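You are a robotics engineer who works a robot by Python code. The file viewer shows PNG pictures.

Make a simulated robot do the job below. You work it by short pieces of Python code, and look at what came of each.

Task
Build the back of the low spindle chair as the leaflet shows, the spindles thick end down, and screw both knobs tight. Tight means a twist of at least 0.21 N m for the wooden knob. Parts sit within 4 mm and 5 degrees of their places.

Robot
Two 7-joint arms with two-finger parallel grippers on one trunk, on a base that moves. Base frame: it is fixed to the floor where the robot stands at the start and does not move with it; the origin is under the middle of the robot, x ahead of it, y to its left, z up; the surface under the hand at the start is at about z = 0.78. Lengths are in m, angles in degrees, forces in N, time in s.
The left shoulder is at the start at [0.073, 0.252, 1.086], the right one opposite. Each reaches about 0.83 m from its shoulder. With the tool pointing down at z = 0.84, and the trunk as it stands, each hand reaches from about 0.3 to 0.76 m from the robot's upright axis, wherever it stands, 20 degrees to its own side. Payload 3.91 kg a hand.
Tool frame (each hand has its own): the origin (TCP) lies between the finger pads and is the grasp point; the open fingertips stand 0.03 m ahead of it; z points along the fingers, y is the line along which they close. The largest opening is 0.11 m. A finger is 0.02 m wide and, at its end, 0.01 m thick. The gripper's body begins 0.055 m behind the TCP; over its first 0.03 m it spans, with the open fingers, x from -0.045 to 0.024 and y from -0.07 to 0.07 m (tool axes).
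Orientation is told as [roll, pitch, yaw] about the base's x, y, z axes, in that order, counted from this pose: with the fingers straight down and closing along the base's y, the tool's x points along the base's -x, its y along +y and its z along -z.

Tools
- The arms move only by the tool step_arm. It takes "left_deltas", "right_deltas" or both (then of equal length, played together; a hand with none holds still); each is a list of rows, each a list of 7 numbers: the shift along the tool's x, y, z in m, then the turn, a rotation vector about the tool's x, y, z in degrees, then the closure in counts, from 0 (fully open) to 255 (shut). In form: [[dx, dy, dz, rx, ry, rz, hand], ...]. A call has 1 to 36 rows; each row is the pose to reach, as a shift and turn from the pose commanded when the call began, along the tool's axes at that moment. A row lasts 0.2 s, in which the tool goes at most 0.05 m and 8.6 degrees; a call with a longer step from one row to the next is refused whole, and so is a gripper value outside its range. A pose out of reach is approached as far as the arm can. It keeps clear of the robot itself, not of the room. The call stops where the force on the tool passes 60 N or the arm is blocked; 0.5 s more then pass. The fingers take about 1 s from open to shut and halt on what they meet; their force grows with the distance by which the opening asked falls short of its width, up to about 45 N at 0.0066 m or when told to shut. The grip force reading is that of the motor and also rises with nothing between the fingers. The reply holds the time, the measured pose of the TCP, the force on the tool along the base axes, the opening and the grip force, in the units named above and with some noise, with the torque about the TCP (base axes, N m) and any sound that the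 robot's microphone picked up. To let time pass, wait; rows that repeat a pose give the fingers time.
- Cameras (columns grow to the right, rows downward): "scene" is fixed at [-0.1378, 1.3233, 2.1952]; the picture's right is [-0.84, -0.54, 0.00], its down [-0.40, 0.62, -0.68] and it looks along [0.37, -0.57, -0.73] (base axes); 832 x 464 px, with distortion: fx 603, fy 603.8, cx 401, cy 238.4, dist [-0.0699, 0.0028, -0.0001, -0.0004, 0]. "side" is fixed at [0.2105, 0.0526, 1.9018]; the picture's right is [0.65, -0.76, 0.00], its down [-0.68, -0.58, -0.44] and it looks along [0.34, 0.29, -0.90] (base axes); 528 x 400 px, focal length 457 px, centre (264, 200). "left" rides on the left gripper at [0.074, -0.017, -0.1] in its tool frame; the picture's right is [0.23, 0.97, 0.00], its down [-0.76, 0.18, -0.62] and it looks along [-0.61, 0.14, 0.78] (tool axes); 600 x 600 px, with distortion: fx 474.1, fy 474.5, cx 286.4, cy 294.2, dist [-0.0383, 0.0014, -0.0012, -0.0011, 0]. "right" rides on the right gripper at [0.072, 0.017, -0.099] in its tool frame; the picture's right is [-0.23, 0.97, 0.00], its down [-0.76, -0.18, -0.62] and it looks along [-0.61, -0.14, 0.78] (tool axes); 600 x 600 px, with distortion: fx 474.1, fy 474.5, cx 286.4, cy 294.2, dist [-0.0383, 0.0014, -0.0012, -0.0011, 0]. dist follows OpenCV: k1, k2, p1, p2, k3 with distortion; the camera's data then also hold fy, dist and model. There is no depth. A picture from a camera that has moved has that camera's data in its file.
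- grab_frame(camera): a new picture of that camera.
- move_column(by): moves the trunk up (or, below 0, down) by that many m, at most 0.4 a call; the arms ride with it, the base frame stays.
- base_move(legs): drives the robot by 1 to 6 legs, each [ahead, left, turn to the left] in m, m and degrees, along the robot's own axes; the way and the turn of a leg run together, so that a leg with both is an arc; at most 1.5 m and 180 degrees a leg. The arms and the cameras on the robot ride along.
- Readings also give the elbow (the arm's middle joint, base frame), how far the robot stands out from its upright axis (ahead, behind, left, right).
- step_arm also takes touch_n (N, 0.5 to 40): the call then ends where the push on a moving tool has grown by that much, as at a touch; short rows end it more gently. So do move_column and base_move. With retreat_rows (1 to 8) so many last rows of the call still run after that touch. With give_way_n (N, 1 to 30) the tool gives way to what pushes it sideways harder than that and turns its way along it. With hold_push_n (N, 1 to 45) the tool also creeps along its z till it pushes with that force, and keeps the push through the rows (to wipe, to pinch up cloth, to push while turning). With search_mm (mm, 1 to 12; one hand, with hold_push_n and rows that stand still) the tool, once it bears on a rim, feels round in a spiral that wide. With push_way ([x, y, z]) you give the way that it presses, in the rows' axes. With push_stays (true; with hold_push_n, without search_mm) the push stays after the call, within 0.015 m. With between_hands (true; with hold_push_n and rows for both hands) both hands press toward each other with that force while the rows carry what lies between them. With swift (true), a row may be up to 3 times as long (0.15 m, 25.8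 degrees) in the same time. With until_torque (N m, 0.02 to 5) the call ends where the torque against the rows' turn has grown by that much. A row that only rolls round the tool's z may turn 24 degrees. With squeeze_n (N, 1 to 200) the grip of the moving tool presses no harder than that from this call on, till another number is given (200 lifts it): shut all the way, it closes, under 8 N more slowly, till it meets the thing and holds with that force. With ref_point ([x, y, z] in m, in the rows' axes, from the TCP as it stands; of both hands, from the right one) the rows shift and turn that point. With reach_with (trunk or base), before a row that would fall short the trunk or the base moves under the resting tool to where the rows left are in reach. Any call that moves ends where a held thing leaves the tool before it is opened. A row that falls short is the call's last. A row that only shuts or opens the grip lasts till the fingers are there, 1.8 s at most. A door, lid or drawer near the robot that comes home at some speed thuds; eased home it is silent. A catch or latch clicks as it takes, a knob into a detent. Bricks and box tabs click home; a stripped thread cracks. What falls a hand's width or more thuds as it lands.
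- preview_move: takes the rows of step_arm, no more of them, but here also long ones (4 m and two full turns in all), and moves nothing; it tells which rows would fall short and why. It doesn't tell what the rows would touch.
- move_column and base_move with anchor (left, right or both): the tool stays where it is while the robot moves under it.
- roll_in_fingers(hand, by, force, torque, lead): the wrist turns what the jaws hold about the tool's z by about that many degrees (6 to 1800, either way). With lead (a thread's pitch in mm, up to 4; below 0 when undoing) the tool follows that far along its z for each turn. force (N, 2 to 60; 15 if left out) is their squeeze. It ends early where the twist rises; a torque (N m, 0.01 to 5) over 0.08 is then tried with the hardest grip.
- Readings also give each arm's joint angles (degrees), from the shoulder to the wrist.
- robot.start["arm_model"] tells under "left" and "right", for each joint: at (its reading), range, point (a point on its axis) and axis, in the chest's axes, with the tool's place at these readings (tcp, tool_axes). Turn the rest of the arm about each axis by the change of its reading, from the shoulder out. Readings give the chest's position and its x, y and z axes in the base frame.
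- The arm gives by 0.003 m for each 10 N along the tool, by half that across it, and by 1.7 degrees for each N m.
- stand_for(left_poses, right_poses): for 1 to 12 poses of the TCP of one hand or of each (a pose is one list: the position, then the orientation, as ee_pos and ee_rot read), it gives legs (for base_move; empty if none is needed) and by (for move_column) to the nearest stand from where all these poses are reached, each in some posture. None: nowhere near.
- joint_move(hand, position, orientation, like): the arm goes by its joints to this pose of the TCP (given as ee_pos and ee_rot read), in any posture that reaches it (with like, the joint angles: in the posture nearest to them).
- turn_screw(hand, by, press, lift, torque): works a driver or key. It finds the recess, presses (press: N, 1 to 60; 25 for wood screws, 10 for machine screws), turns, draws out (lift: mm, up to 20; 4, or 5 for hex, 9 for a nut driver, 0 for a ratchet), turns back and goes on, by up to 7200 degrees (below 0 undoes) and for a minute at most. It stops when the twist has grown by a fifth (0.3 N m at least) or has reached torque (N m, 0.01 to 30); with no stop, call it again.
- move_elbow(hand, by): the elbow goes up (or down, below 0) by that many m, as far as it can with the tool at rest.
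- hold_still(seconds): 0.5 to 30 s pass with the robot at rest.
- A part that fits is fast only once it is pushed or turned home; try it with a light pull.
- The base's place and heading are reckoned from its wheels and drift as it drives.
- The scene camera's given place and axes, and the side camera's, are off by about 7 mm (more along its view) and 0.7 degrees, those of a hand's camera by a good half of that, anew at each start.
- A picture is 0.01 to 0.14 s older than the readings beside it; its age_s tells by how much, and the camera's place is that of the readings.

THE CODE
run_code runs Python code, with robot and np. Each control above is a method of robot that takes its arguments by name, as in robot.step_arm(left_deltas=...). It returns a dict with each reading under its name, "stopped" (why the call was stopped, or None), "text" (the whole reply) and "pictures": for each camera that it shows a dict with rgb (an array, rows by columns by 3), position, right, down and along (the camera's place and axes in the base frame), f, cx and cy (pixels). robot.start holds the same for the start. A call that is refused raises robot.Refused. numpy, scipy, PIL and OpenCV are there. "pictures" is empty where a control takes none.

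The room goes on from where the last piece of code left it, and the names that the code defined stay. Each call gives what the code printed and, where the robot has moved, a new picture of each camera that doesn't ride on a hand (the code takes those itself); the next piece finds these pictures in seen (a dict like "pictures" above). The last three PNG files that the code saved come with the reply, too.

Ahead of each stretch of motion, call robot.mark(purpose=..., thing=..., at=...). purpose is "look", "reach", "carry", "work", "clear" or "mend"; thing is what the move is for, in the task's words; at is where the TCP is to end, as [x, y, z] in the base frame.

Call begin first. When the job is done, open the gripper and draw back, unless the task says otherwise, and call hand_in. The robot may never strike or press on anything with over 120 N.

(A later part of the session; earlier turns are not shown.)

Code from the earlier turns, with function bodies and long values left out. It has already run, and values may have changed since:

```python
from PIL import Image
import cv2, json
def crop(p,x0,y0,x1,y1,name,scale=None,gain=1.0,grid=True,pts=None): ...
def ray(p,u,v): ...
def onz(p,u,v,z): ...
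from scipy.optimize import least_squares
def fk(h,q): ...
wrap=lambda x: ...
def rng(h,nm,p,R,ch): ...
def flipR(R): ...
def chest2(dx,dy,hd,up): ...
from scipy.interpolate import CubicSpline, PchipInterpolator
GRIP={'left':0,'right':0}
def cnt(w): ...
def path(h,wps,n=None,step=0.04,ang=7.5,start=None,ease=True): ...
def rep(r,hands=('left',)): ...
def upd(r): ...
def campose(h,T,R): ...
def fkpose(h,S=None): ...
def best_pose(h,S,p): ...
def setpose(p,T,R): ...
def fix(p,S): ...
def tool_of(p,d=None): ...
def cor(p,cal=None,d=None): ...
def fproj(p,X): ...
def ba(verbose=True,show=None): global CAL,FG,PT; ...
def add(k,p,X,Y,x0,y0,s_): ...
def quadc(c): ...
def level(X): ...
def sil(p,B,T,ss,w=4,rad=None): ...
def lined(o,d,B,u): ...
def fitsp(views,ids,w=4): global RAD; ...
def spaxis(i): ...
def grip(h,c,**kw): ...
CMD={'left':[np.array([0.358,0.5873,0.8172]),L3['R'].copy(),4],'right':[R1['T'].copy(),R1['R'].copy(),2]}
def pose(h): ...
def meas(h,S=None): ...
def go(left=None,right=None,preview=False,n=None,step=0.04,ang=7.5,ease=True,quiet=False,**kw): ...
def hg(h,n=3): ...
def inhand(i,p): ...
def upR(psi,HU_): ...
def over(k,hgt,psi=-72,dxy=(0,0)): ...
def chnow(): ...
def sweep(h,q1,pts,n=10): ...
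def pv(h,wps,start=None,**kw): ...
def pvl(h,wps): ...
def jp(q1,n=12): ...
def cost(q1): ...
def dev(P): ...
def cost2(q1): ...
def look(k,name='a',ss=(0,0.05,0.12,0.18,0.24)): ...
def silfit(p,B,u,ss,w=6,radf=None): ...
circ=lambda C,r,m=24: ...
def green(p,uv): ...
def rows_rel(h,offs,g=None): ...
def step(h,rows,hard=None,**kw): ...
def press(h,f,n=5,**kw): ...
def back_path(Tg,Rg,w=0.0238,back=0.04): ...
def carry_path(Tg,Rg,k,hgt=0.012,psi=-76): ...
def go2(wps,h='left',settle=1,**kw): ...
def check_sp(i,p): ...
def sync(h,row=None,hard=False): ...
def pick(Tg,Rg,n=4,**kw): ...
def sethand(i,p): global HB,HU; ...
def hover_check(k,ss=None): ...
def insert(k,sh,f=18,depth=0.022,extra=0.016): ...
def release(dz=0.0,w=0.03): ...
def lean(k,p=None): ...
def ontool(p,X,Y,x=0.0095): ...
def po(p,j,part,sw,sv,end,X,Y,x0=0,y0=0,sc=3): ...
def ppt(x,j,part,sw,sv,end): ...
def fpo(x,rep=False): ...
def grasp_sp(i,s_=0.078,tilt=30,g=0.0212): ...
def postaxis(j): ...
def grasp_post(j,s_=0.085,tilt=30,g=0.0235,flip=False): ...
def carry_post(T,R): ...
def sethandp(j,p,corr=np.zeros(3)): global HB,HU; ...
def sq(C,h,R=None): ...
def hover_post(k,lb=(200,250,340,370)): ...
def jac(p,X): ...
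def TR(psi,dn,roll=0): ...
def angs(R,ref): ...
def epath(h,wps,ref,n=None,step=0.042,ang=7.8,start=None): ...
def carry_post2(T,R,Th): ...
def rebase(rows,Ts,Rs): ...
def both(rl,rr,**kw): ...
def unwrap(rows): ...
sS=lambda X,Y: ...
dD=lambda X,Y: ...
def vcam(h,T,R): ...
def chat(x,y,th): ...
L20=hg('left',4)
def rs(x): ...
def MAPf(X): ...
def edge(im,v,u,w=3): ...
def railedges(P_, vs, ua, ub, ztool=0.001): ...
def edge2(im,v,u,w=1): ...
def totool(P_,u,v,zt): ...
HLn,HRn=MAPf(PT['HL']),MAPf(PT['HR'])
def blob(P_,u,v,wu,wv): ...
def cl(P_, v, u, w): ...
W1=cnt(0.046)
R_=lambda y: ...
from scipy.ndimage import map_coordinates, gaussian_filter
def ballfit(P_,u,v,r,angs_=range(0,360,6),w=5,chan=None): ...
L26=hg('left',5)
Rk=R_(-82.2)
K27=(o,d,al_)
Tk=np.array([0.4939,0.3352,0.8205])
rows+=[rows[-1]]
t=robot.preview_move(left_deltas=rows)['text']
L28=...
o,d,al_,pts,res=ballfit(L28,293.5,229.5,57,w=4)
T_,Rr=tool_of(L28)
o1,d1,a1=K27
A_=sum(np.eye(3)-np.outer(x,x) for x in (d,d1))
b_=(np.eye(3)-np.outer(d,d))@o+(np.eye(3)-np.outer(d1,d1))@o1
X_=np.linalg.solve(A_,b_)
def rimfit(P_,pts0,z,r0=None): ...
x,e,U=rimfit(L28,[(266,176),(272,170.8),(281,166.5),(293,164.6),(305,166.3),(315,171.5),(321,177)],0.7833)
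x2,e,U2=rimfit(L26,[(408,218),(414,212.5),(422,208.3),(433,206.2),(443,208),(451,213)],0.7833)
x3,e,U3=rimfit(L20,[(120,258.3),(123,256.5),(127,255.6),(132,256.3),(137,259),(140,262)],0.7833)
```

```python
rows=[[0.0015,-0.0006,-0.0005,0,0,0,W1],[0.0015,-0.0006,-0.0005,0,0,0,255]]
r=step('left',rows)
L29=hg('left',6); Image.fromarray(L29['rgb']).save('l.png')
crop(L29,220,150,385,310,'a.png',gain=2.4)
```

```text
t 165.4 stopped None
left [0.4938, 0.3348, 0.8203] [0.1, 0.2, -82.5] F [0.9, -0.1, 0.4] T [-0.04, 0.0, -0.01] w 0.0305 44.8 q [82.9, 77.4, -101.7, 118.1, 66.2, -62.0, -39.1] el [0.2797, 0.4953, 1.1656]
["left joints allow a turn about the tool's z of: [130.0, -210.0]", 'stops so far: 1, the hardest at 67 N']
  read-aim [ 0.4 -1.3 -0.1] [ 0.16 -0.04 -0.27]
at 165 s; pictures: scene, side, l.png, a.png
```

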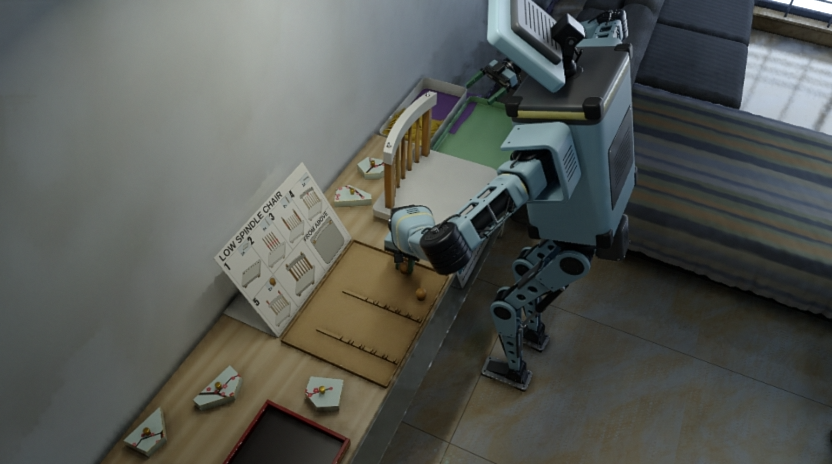

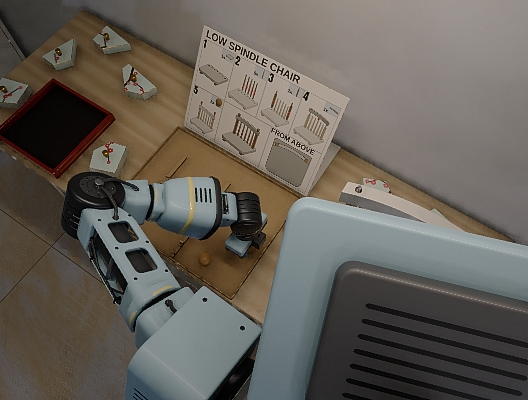

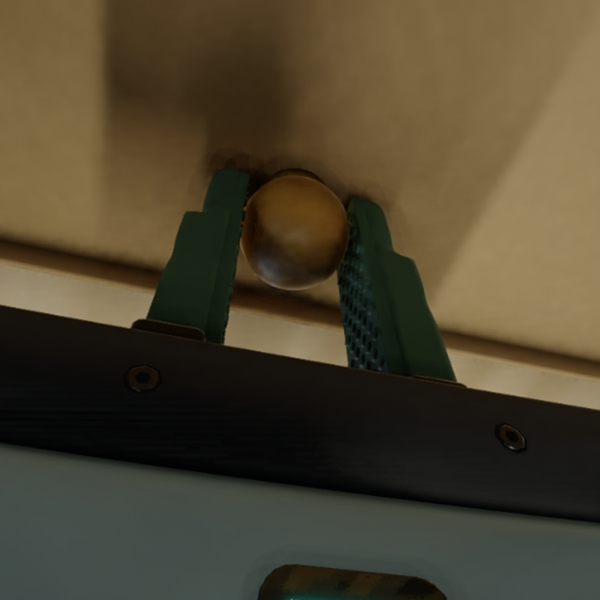

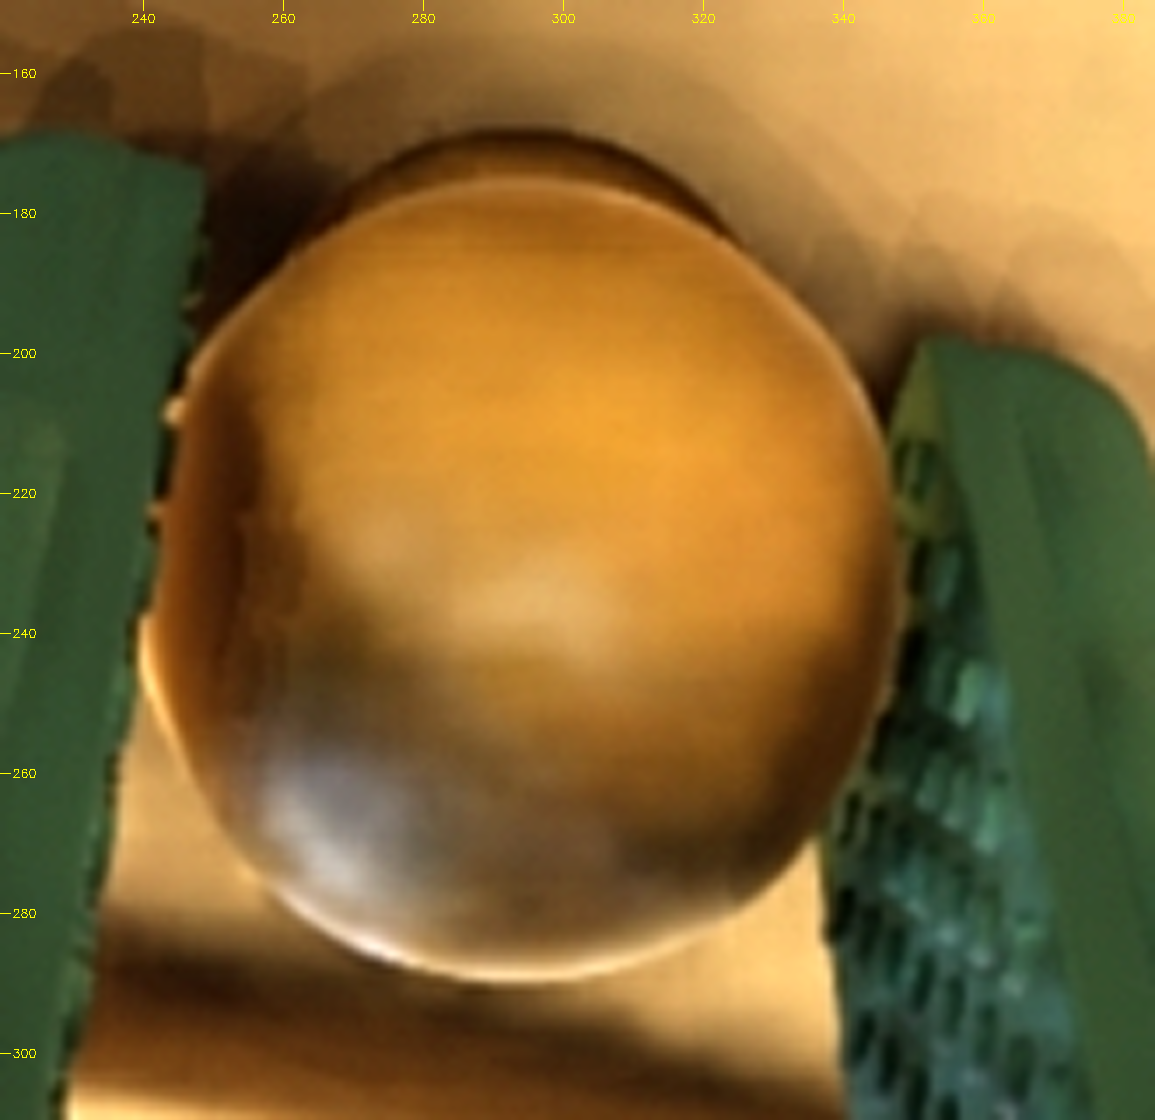

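```python
HRa=np.array([0.6917,-0.1154,0]); HLa=np.array([0.6533,0.1724,0])
Tc,Rc_=pose('left'); y0=-82.3
wps=[(Tc+[0.003,-0.002,0.05],(y0+4,90,180)),(np.array([0.52,0.29,1.0]),(y0+40,90,180)),(np.array([0.56,0.17,1.14]),(y0+85,90,180)),(np.array([0.635,-0.01,1.19]),(y0+132,90,180)),(HRa+[0,0,1.163],(y0+168,90,180))]
rows=epath('left',wps,(y0,90,180)); rows+=[rows[-1]]*2
print(len(rows)); print([ (Tc+Rc_@np.array(x[:3])).round(3).tolist() for x in rows])
t=robot.preview_move(left_deltas=rows)['text']; print(t)
if 'every row' in t:
    robot.mark(purpose='carry',thing='knob',at=[0.6917,-0.1154,1.135])
    r=step('left',rows)
    L30=hg('left',6); R11=hg('right',6); Image.fromarray(L30['rgb']).save('l.png'); crop(R11,255,240,365,375,'r.png',gain=1.5)
```

```text
26
[[0.494, 0.335, 0.845], [0.498, 0.332, 0.884], [0.502, 0.326, 0.917], [0.507, 0.317, 0.943], [0.512, 0.307, 0.966], [0.517, 0.296, 0.988], [0.523, 0.283, 1.014], [0.529, 0.267, 1.041], [0.535, 0.248, 1.068], [0.541, 0.227, 1.094], [0.549, 0.204, 1.116], [0.556, 0.18, 1.134], [0.565, 0.156, 1.147], [0.576, 0.128, 1.158], [0.588, 0.098, 1.169], [0.601, 0.067, 1.178], [0.614, 0.037, 1.185], [0.627, 0.008, 1.189], [0.639, -0.018, 1.19], [0.651, -0.042, 1.188], [0.663, -0.065, 1.184], [0.675, -0.086, 1.177], [0.686, -0.107, 1.168], [0.692, -0.115, 1.163], [0.692, -0.115, 1.163], [0.692, -0.115, 1.163]]
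every row is in reach
t 171.0 stopped None
left [0.6893, -0.1165, 1.1616] [0.0, 0.0, 85.6] F [-0.7, -0.1, -0.5] T [0.01, -0.01, -0.01] w 0.0305 45.0 q [123.9, -3.3, -89.5, 64.3, 105.1, -96.7, 150.2] el [0.5366, 0.1436, 1.3089]
["left joints allow a turn about the tool's z of: [320.0, -20.0]", 'stops so far: 1, the hardest at 67 N']
  read-aim [-2.6 -1.2 -1.8] [ 0.02 -0.01 -0.12]
at 171 s; pictures: scene, side, l.png, r.png
```

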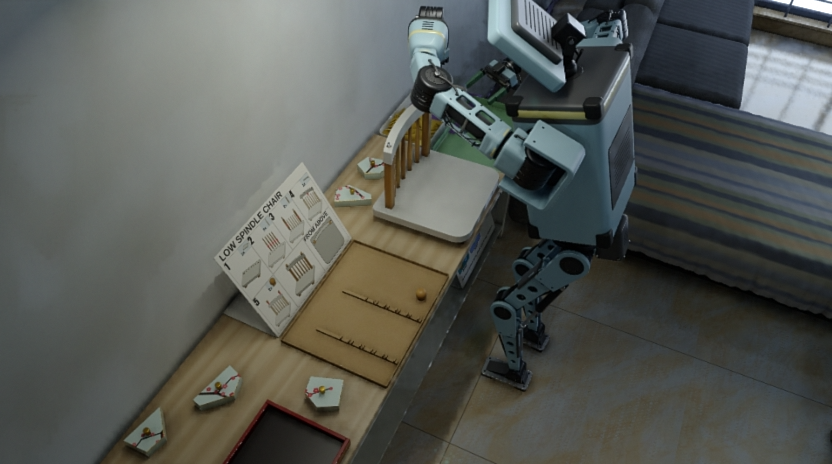

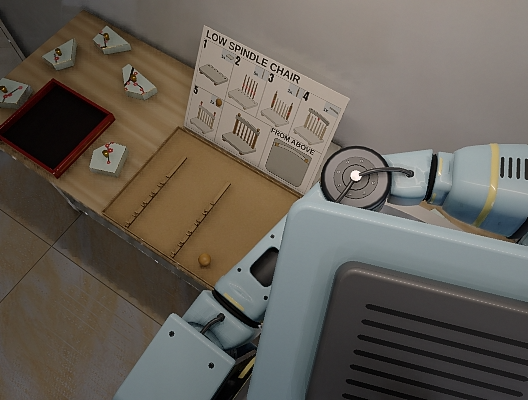

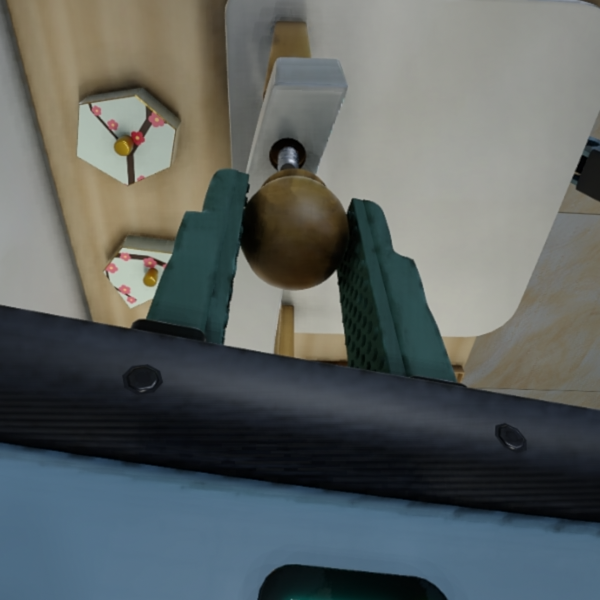

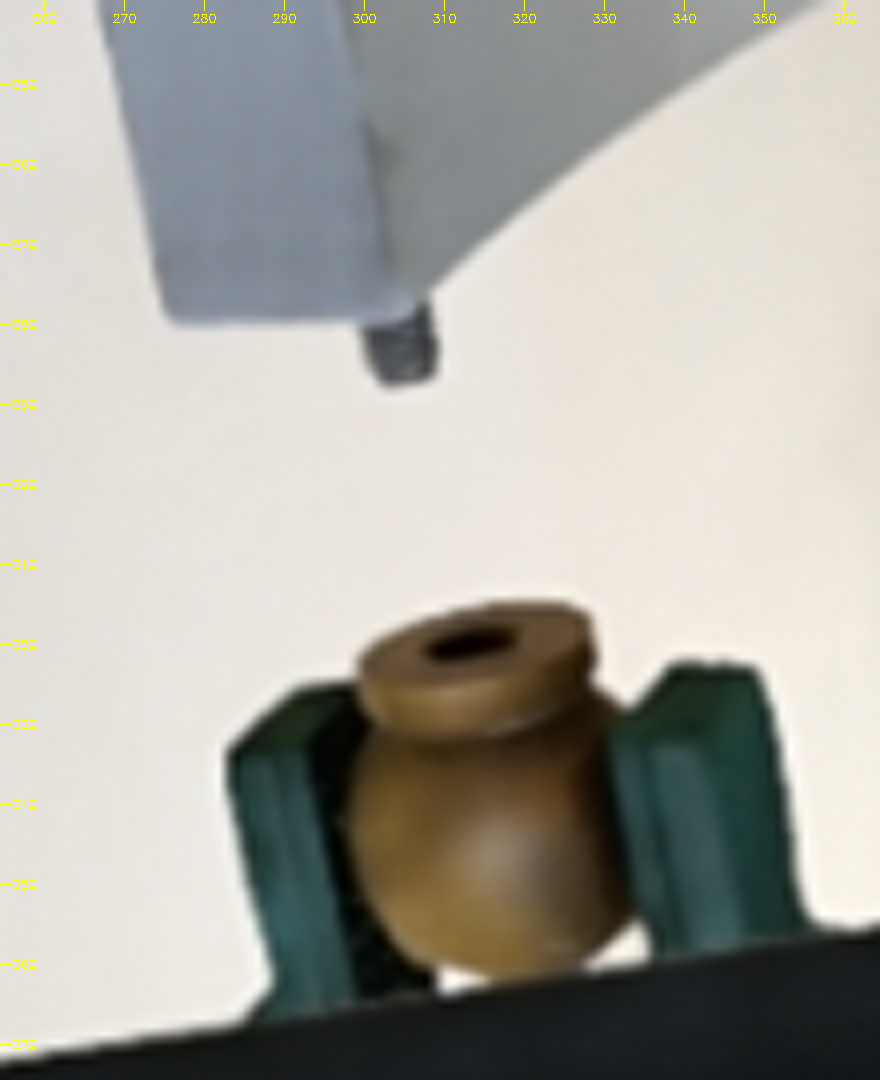

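```python
c11=cor(R11)
hc,e=blob(R11,313.2,319.9,8,3.4); print('hole',hc,e)
a=np.array([[cl(R11,v,304.6+(v-283)*0.2,8)[0],v,cl(R11,v,304.6+(v-283)*0.2,8)[1]] for v in range(281,286)]); print(a.round(2))
def latoff(c,stud_px,hole_px,P0):
    o,d=ray(c,*stud_px); n=np.cross(d,[0,0,1.]); n/=np.linalg.norm(n); o2,d2=ray(c,*hole_px); s_=np.linalg.norm((P0-o)[:2])/np.linalg.norm(d2[:2]); Xh=o2+d2*s_
    return n,(Xh-o)@n,Xh[2]
n,off,zh=latoff(c11,a.mean(0)[:2],hc,HRn); print(n,off*1000,zh,'tip z',latoff(c11,a.mean(0)[:2],(305.4,286.6),HRn)[2])
T_,Rr=tool_of(L30); print(T_)
x,e,U=rimfit(L30,[(271.5,147),(275,142),(281,138.8),(288,138),(295,140),(301,144.5),(304,149)],1.0858); print('rail hole',x.round(4),e)
x1,e,U1=rimfit(L30,[(268,179.5),(273,174.3),(282,169.7),(294,168),(305,169.6),(315,174.5),(321,180)],T_[2]-0.037,0.012); print('collar',x1.round(4),e)
crop(L30,250,120,335,200,'a.png',gain=1.6,pts=np.r_[U,U1])
```

```text
hole [313.6853 320.0028] (3.7, 12.5, 79)
[[304.24 281.     9.21]
 [304.54 282.     9.19]
 [304.64 283.     9.26]
 [304.69 284.     9.07]
 [304.85 285.     8.58]]
[ 0.8673 -0.4977  0.    ] -1.3129719662641908 1.1251763046738337 tip z 1.0970960896612538
[ 0.6896 -0.1164  1.1616]
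rail hole [ 0.6919 -0.1164  0.0072] 0.06290478144033942
collar [ 0.6898 -0.1162  0.012 ] 1.0408329999774344
at 171 s; pictures: a.png
```

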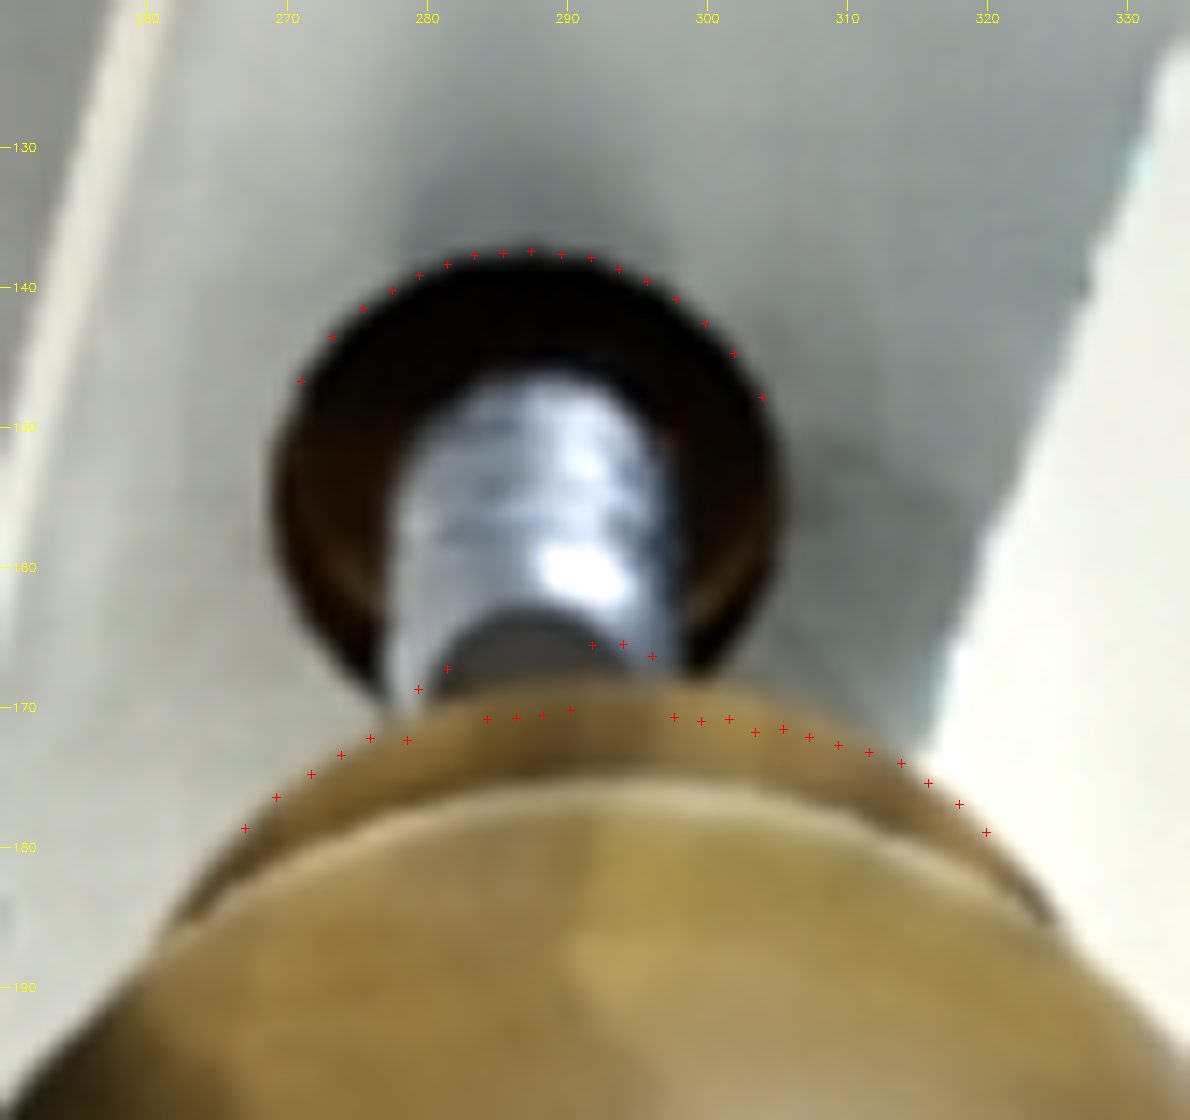

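```python
Tc,Rc_=pose('left'); dxy=np.array([0.0018,-0.0001,0])
zs_=[-0.005,-0.010,-0.015,-0.020,-0.024,-0.027]+[-0.029-0.002*i for i in range(8)]
rows=[list(Rc_.T@(dxy*min(1,(i+1)/2)+[0,0,z]))+[0,0,0,255] for i,z in enumerate(zs_)]
r=step('left',rows,touch_n=3)
L31=hg('left',4); R12=hg('right',6); crop(L31,230,110,370,300,'l.png',gain=1.5); crop(R12,255,240,365,375,'r.png',gain=1.5)
```

```text
t 174.2 stopped stopped in row 13 (left hand): the force on the tool changed by as much as was asked; the commanded pose now lies on the row's line, as far along as the tool got
left [0.691, -0.1163, 1.1259] [0.0, 0.0, 85.6] F [0.0, 0.6, 0.8] T [-0.02, 0.02, 0.0] w 0.0305 44.6 q [120.5, -2.5, -90.8, 66.6, 102.6, -93.9, 151.1] el [0.5352, 0.1521, 1.2881]
["left joints allow a turn about the tool's z of: [320.0, -20.0]", 'stops so far: 1, the hardest at 67 N', "stopped in row 13 (left hand): the force on the tool changed by as much as was asked; the commanded pose now lies on the row's line, as far along as the tool got"]
  resync; turn off by [-0.02 -0.   -0.08]
at 174 s; pictures: scene, side, l.png, r.png
```

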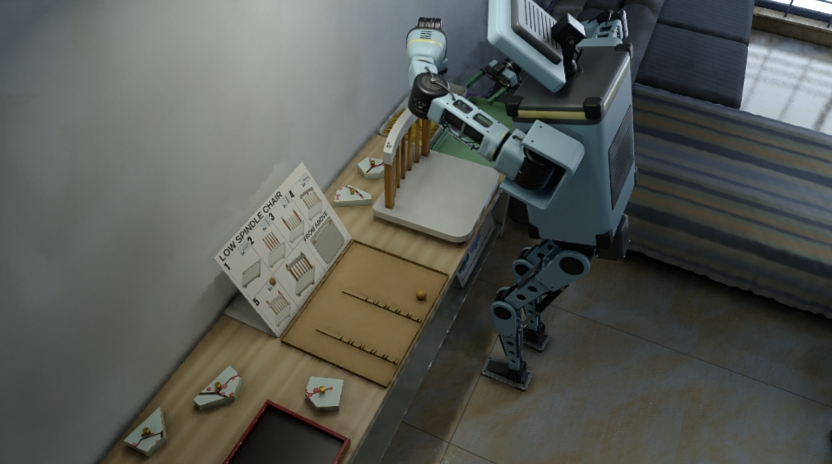

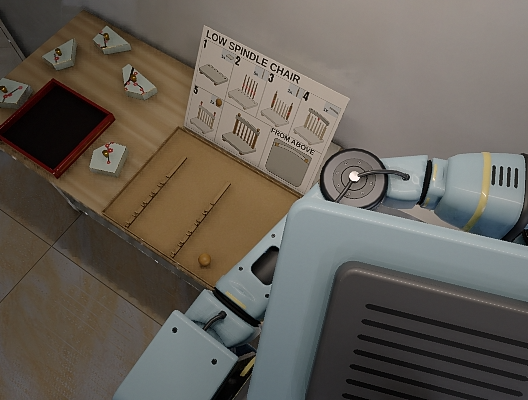

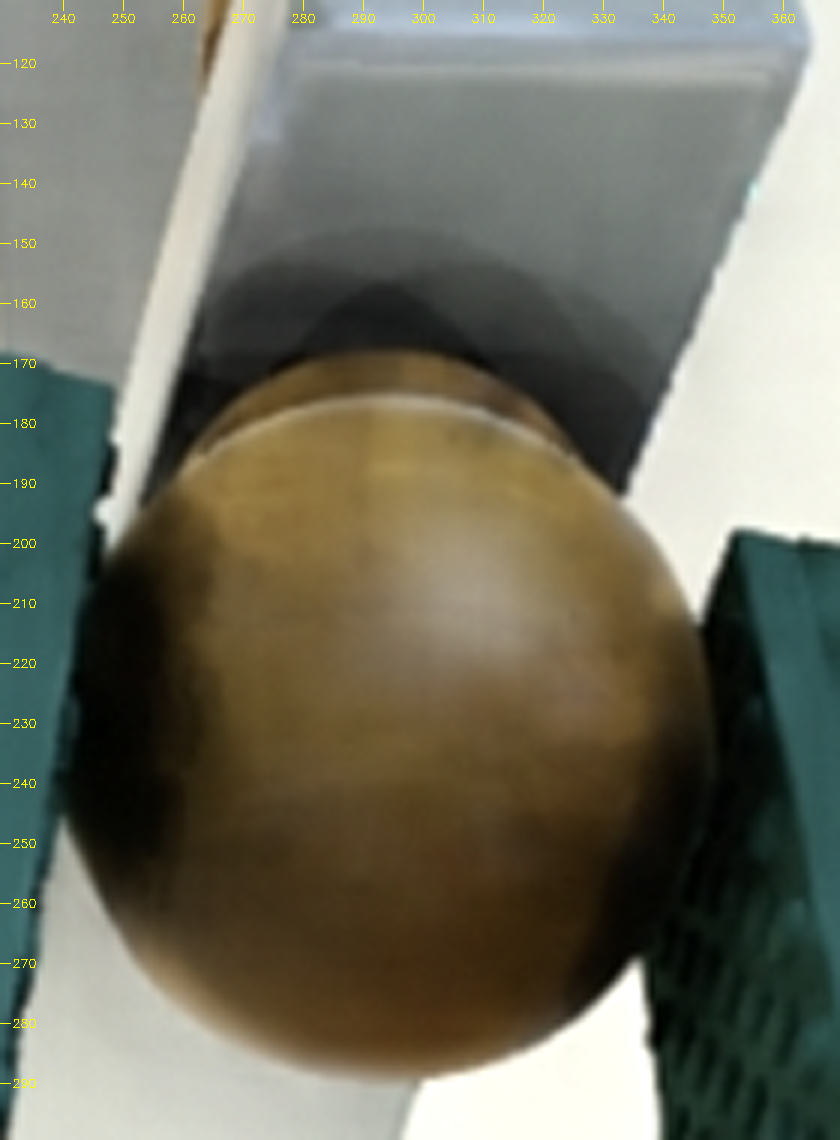

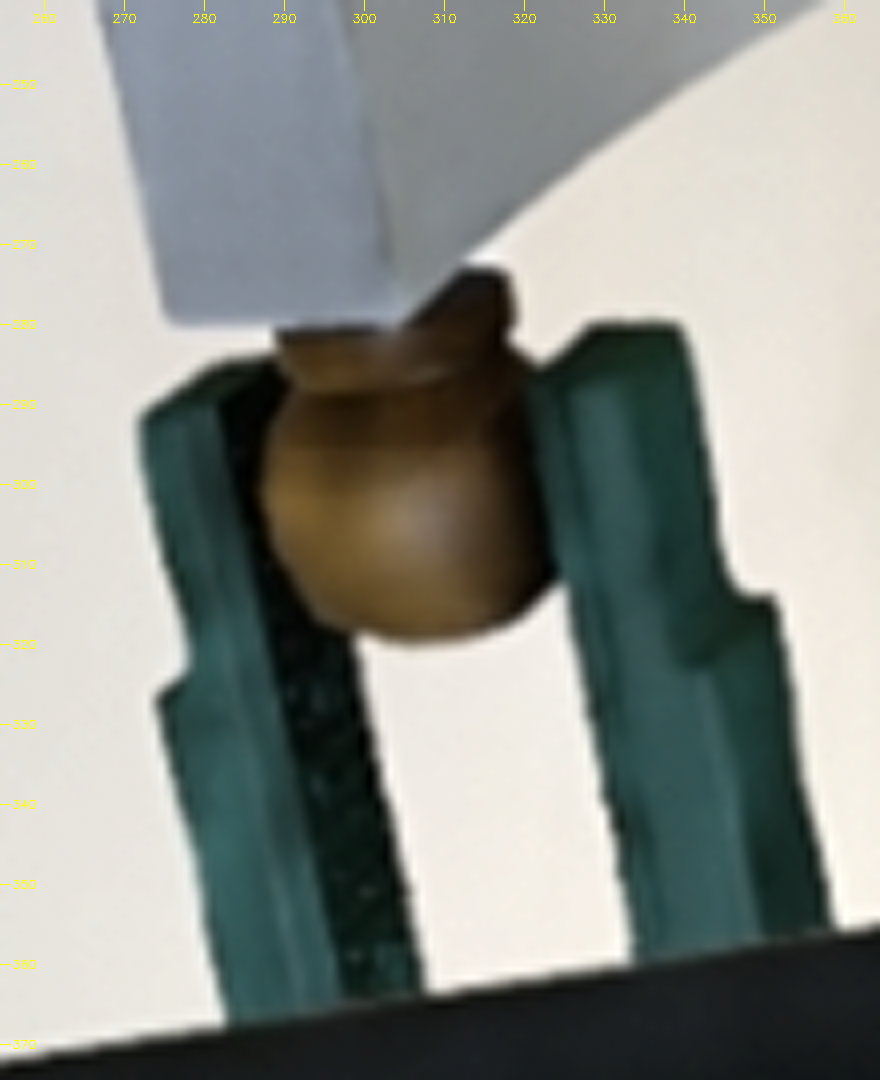

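```python
robot.mark(purpose='work',thing='knob',at=[0.691,-0.1163,1.123])
angs1=[0,10,28]+list(np.arange(50,300,22.5))+[310,310]
rows=[[0,0,0,0,0,float(a),255] for a in angs1]
print(angs1)
r=step('left',rows,hold_push_n=5,until_torque=0.2)
print(r['text'])
L32=hg('left',4); R13=hg('right',6); Image.fromarray(L32['rgb']).save('l.png'); crop(R13,255,240,365,375,'r.png',gain=1.5)
```

```text
[0, 10, 28, np.float64(50.0), np.float64(72.5), np.float64(95.0), np.float64(117.5), np.float64(140.0), np.float64(162.5), np.float64(185.0), np.float64(207.5), np.float64(230.0), np.float64(252.5), np.float64(275.0), np.float64(297.5), 310, 310]
t 178.5 stopped None
left [0.6914, -0.1164, 1.126] [0.2, 0.1, 135.9] F [0.3, 0.3, 6.3] T [-0.07, -0.03, 0.04] w 0.0305 45.2 q [110.9, -3.5, -76.0, 66.6, 87.9, -103.9, -157.7] el [0.5454, 0.1444, 1.2402]
["left joints allow a turn about the tool's z of: [10.0, -330.0]", 'stops so far: 1, the hardest at 67 N']
  resync; turn off by [-0.21  0.06  0.24]
t: 178.5
left_ee_pos: [0.6914, -0.1164, 1.126]
left_ee_rot: [0.2, 0.1, 135.9]
left_wrist_force: [0.3, 0.3, 6.3]
left_ft_torque: [-0.07, -0.03, 0.04]
left_gripper_width: 0.0305
left_gripper_force: 45.2
left_joint angles: [110.9, -3.5, -76.0, 66.6, 87.9, -103.9, -157.7]
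left_elbow: [0.5454, 0.1444, 1.2402]
right_ee_pos: [0.5841, -0.3155, 1.0375]
right_ee_rot: [0.0, -66.7, 66.0]
right_wrist_force: [0.4, 0.0, -0.6]
right_ft_torque: [0.01, -0.06, 0.0]
right_gripper_width: 0.1102
right_gripper_force: 0.0
right_joint angles: [88.0, 92.1, -92.1, 131.2, 143.2, -20.8, -74.5]
right_elbow: [0.2856, -0.6622, 1.2077]
left joints allow a turn about the tool's z of: [10.0, -330.0]
trunk travel left (down, up): [-0.469, 0.045]
robot x, y, heading: [0.1916, -0.0817, 3.7]
stands out: [0.583, 0.28, 0.31, 0.653]
chest position: [0.2105, -0.0794, 1.2188]
chest axes: [[0.9523, 0.0645, -0.2981], [-0.0676, 0.9977, 0.0], [0.2974, 0.0201, 0.9545]]
stops so far: 1, the hardest at 67 N
at 179 s; pictures: scene, side, l.png, r.png
```

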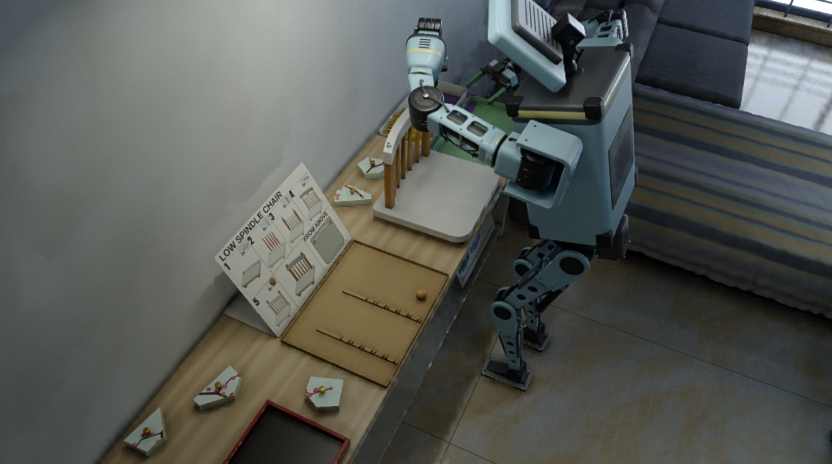

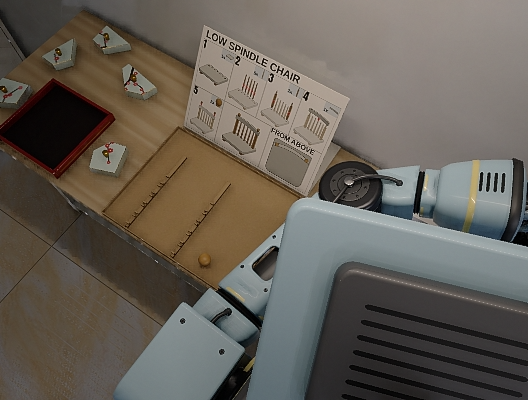

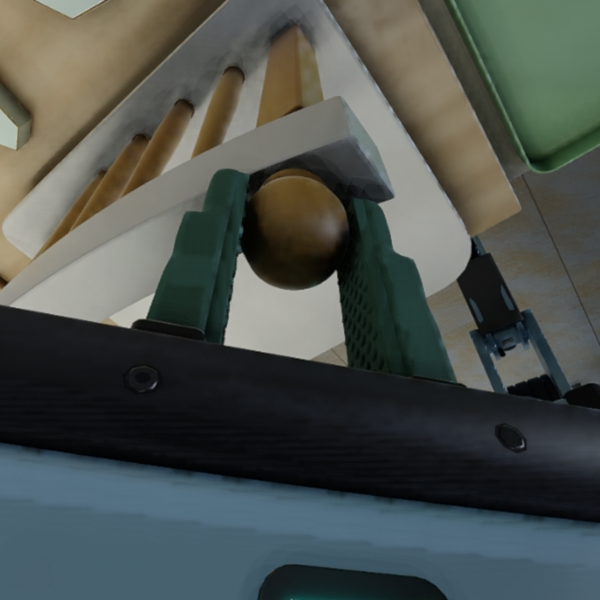

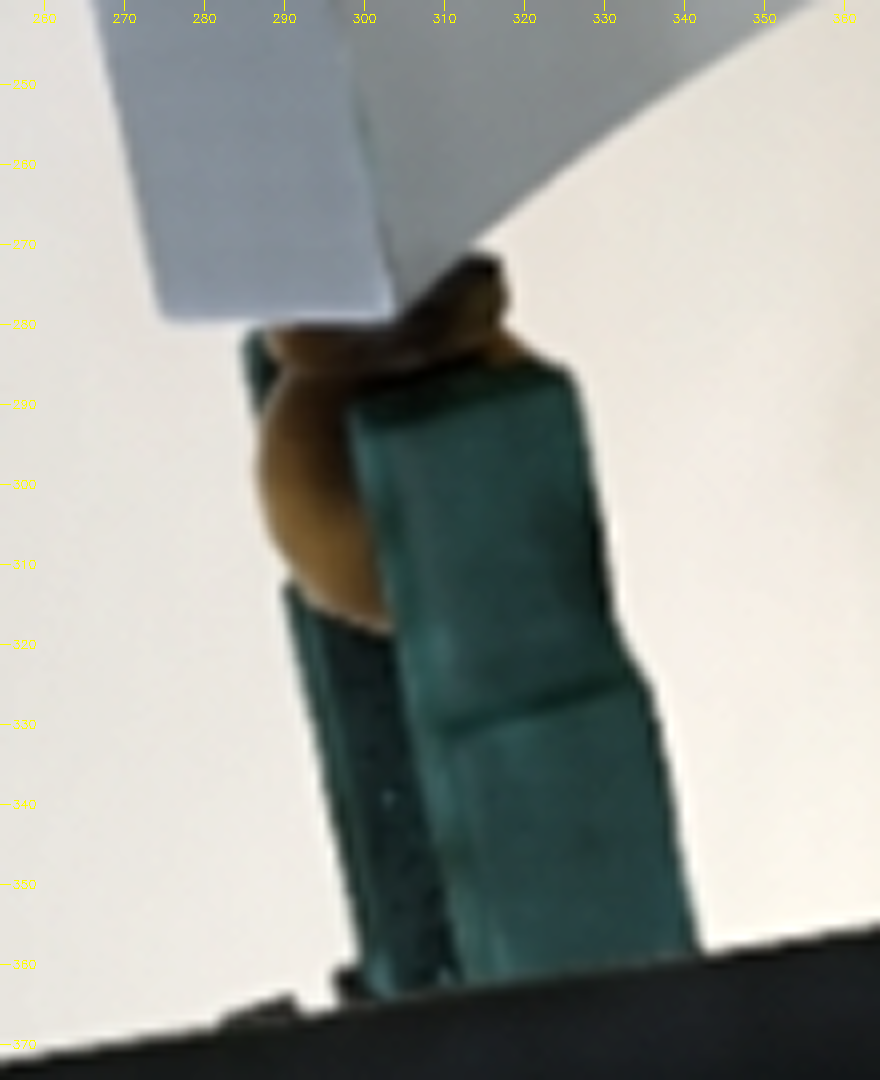

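```python
r=robot.roll_in_fingers(hand='left',by=1080,force=20,torque=0.28,lead=1.25); upd(r); print(r['text'])
m=meas('left'); CMD['left']=[m[0],m[1],1]; GRIP['left']=cnt(r['left_gripper_width'])
L33=hg('left',4); R14=hg('right',6); Image.fromarray(L33['rgb']).save('l.png'); crop(R14,255,240,365,375,'r.png',gain=1.5)
```

```text
t: 246.3
left_ee_pos: [0.6906, -0.1173, 1.1206]
left_ee_rot: [0.9, -0.2, 145.4]
left_wrist_force: [0.7, -0.8, 0.0]
left_mean force: [-0.13, -0.03, -0.05]
left_ft_torque: [0.01, 0.0, 0.0]
left_gripper_width: 0.0481
left_gripper_force: 0.1
left_joint angles: [103.7, -6.0, -64.9, 66.4, 76.4, -111.4, -149.5]
left_elbow: [0.5442, 0.1321, 1.2041]
right_ee_pos: [0.5845, -0.3155, 1.0373]
right_ee_rot: [0.1, -66.7, 66.0]
right_wrist_force: [0.1, 1.2, -0.8]
right_mean force: [0.0, 0.27, -0.16]
right_ft_torque: [-0.03, 0.01, -0.02]
right_gripper_width: 0.1102
right_gripper_force: 0.1
right_joint angles: [88.0, 92.1, -92.1, 131.3, 143.2, -20.8, -74.4]
right_elbow: [0.2856, -0.6622, 1.2077]
trunk travel left (down, up): [-0.469, 0.045]
robot x, y, heading: [0.1916, -0.0817, 3.7]
stands out: [0.59, 0.28, 0.312, 0.653]
chest position: [0.2111, -0.0793, 1.2185]
chest axes: [[0.952, 0.0644, -0.2992], [-0.0675, 0.9977, 0.0], [0.2985, 0.0202, 0.9542]]
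stops so far: 1, the hardest at 67 N
fingers rolled: 1070.0
strokes: 7
at 246 s; pictures: scene, side, l.png, r.png
```

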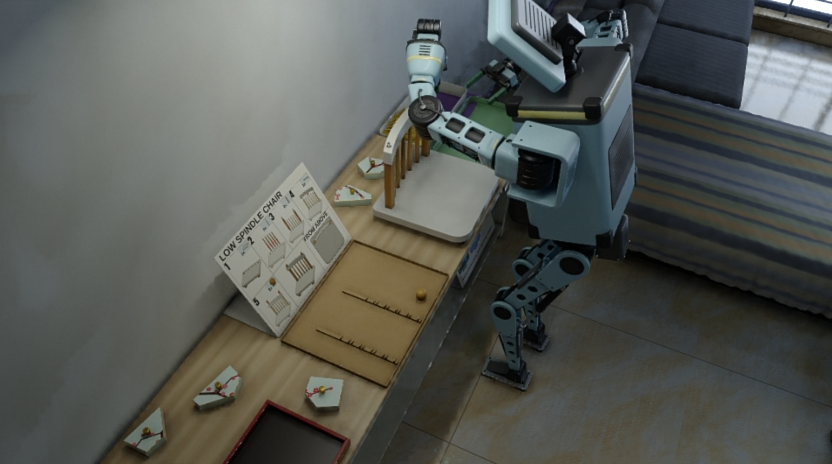

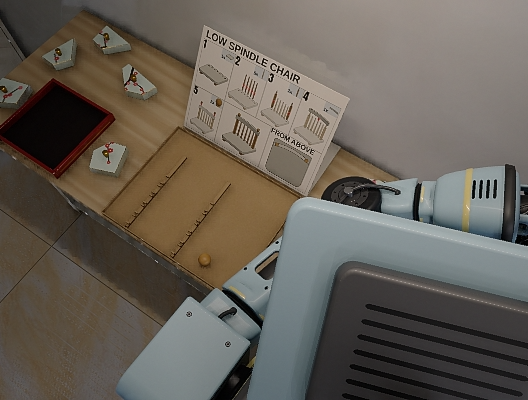

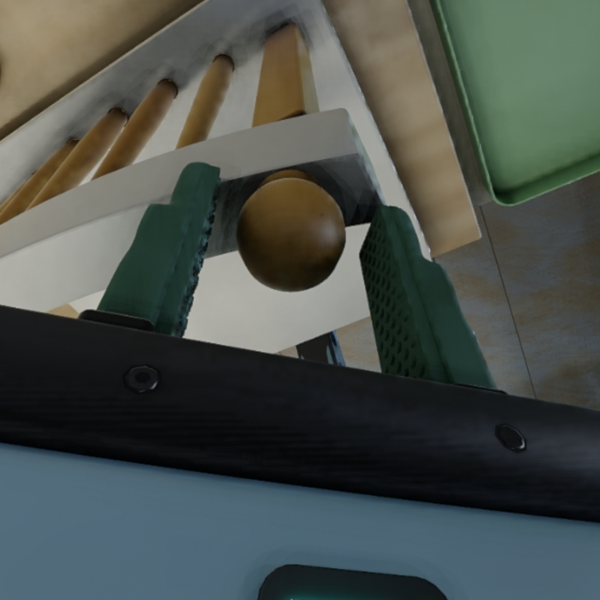

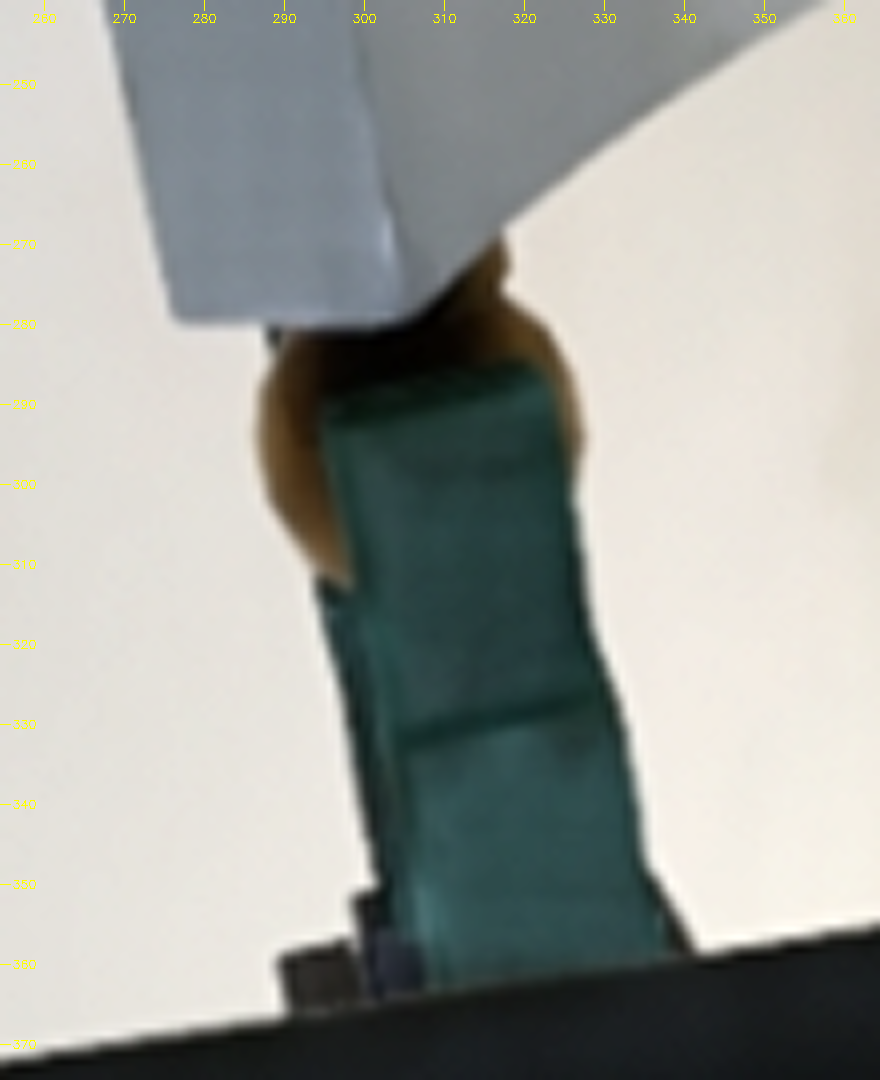

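```python
c12=cor(R12)
# circles on the rail top and at several heights, drawn with the stud axis fitted in the right camera
o,d=ray(c11,304.6,283); s_=np.linalg.norm((HRn-o)[:2])/np.linalg.norm(d[:2]); ax=o+d*s_; print(ax)
th_=np.radians(np.arange(0,360,15)); ring=lambda z,r_:np.c_[ax[0]+r_*np.cos(th_),ax[1]+r_*np.sin(th_),np.full(len(th_),z)]
tiles=[]
for P_ in (R12,R13,R14):
    tiles.append(crop(P_,280,258,335,322,'a.png',gain=2.0,scale=11))
Image.fromarray(np.hstack(tiles)).save('a.png')
for z in (1.084,1.085,1.086,1.087,1.088,1.089,1.090):
    q=fproj(c11,ring(z,0.012)); i=np.argmax(q[:,0]); print(z,q[i].round(1),q[np.argmin(q[:,1])].round(1))
# rail's top near corners
T_,Rr=tool_of(L33)
crop(L33,215,140,385,310,'b.png',gain=2.2)
g12,g13,g14=[cv2.cvtColor(P_['rgb'],cv2.COLOR_RGB2GRAY) for P_ in (R12,R13,R14)]
for g in (g13,g14):
    p0=np.array([[276,278],[263,222],[288,302],[318,275]],np.float32).reshape(-1,1,2)
    nx,_,_=cv2.calcOpticalFlowPyrLK(g12,g,p0,None,winSize=(9,9),maxLevel=1); print((nx-p0)[:,0].round(2).tolist())
```

```text
[ 0.6921 -0.1156  1.0941]
1.084 [317.4 267.3] [312.2 266.1]
1.085 [317.6 268.6] [312.4 267.3]
1.086 [317.8 269.8] [312.6 268.6]
1.087 [318.1 271.1] [312.9 269.8]
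1.088 [318.3 272.3] [313.1 271. ]
1.089 [318.5 273.6] [313.4 272.2]
1.09 [318.8 274.8] [313.6 273.4]
[[-13.15999984741211, 157.14999389648438], [-0.8299999833106995, -0.23000000417232513], [11.399999618530273, -4.559999942779541], [-1.0700000524520874, -1.899999976158142]]
[[0.8999999761581421, 0.14000000059604645], [0.3700000047683716, -0.27000001072883606], [-108.63999938964844, -307.44000244140625], [5.190000057220459, 6.46999979019165]]
at 246 s; pictures: a.png, b.png
```

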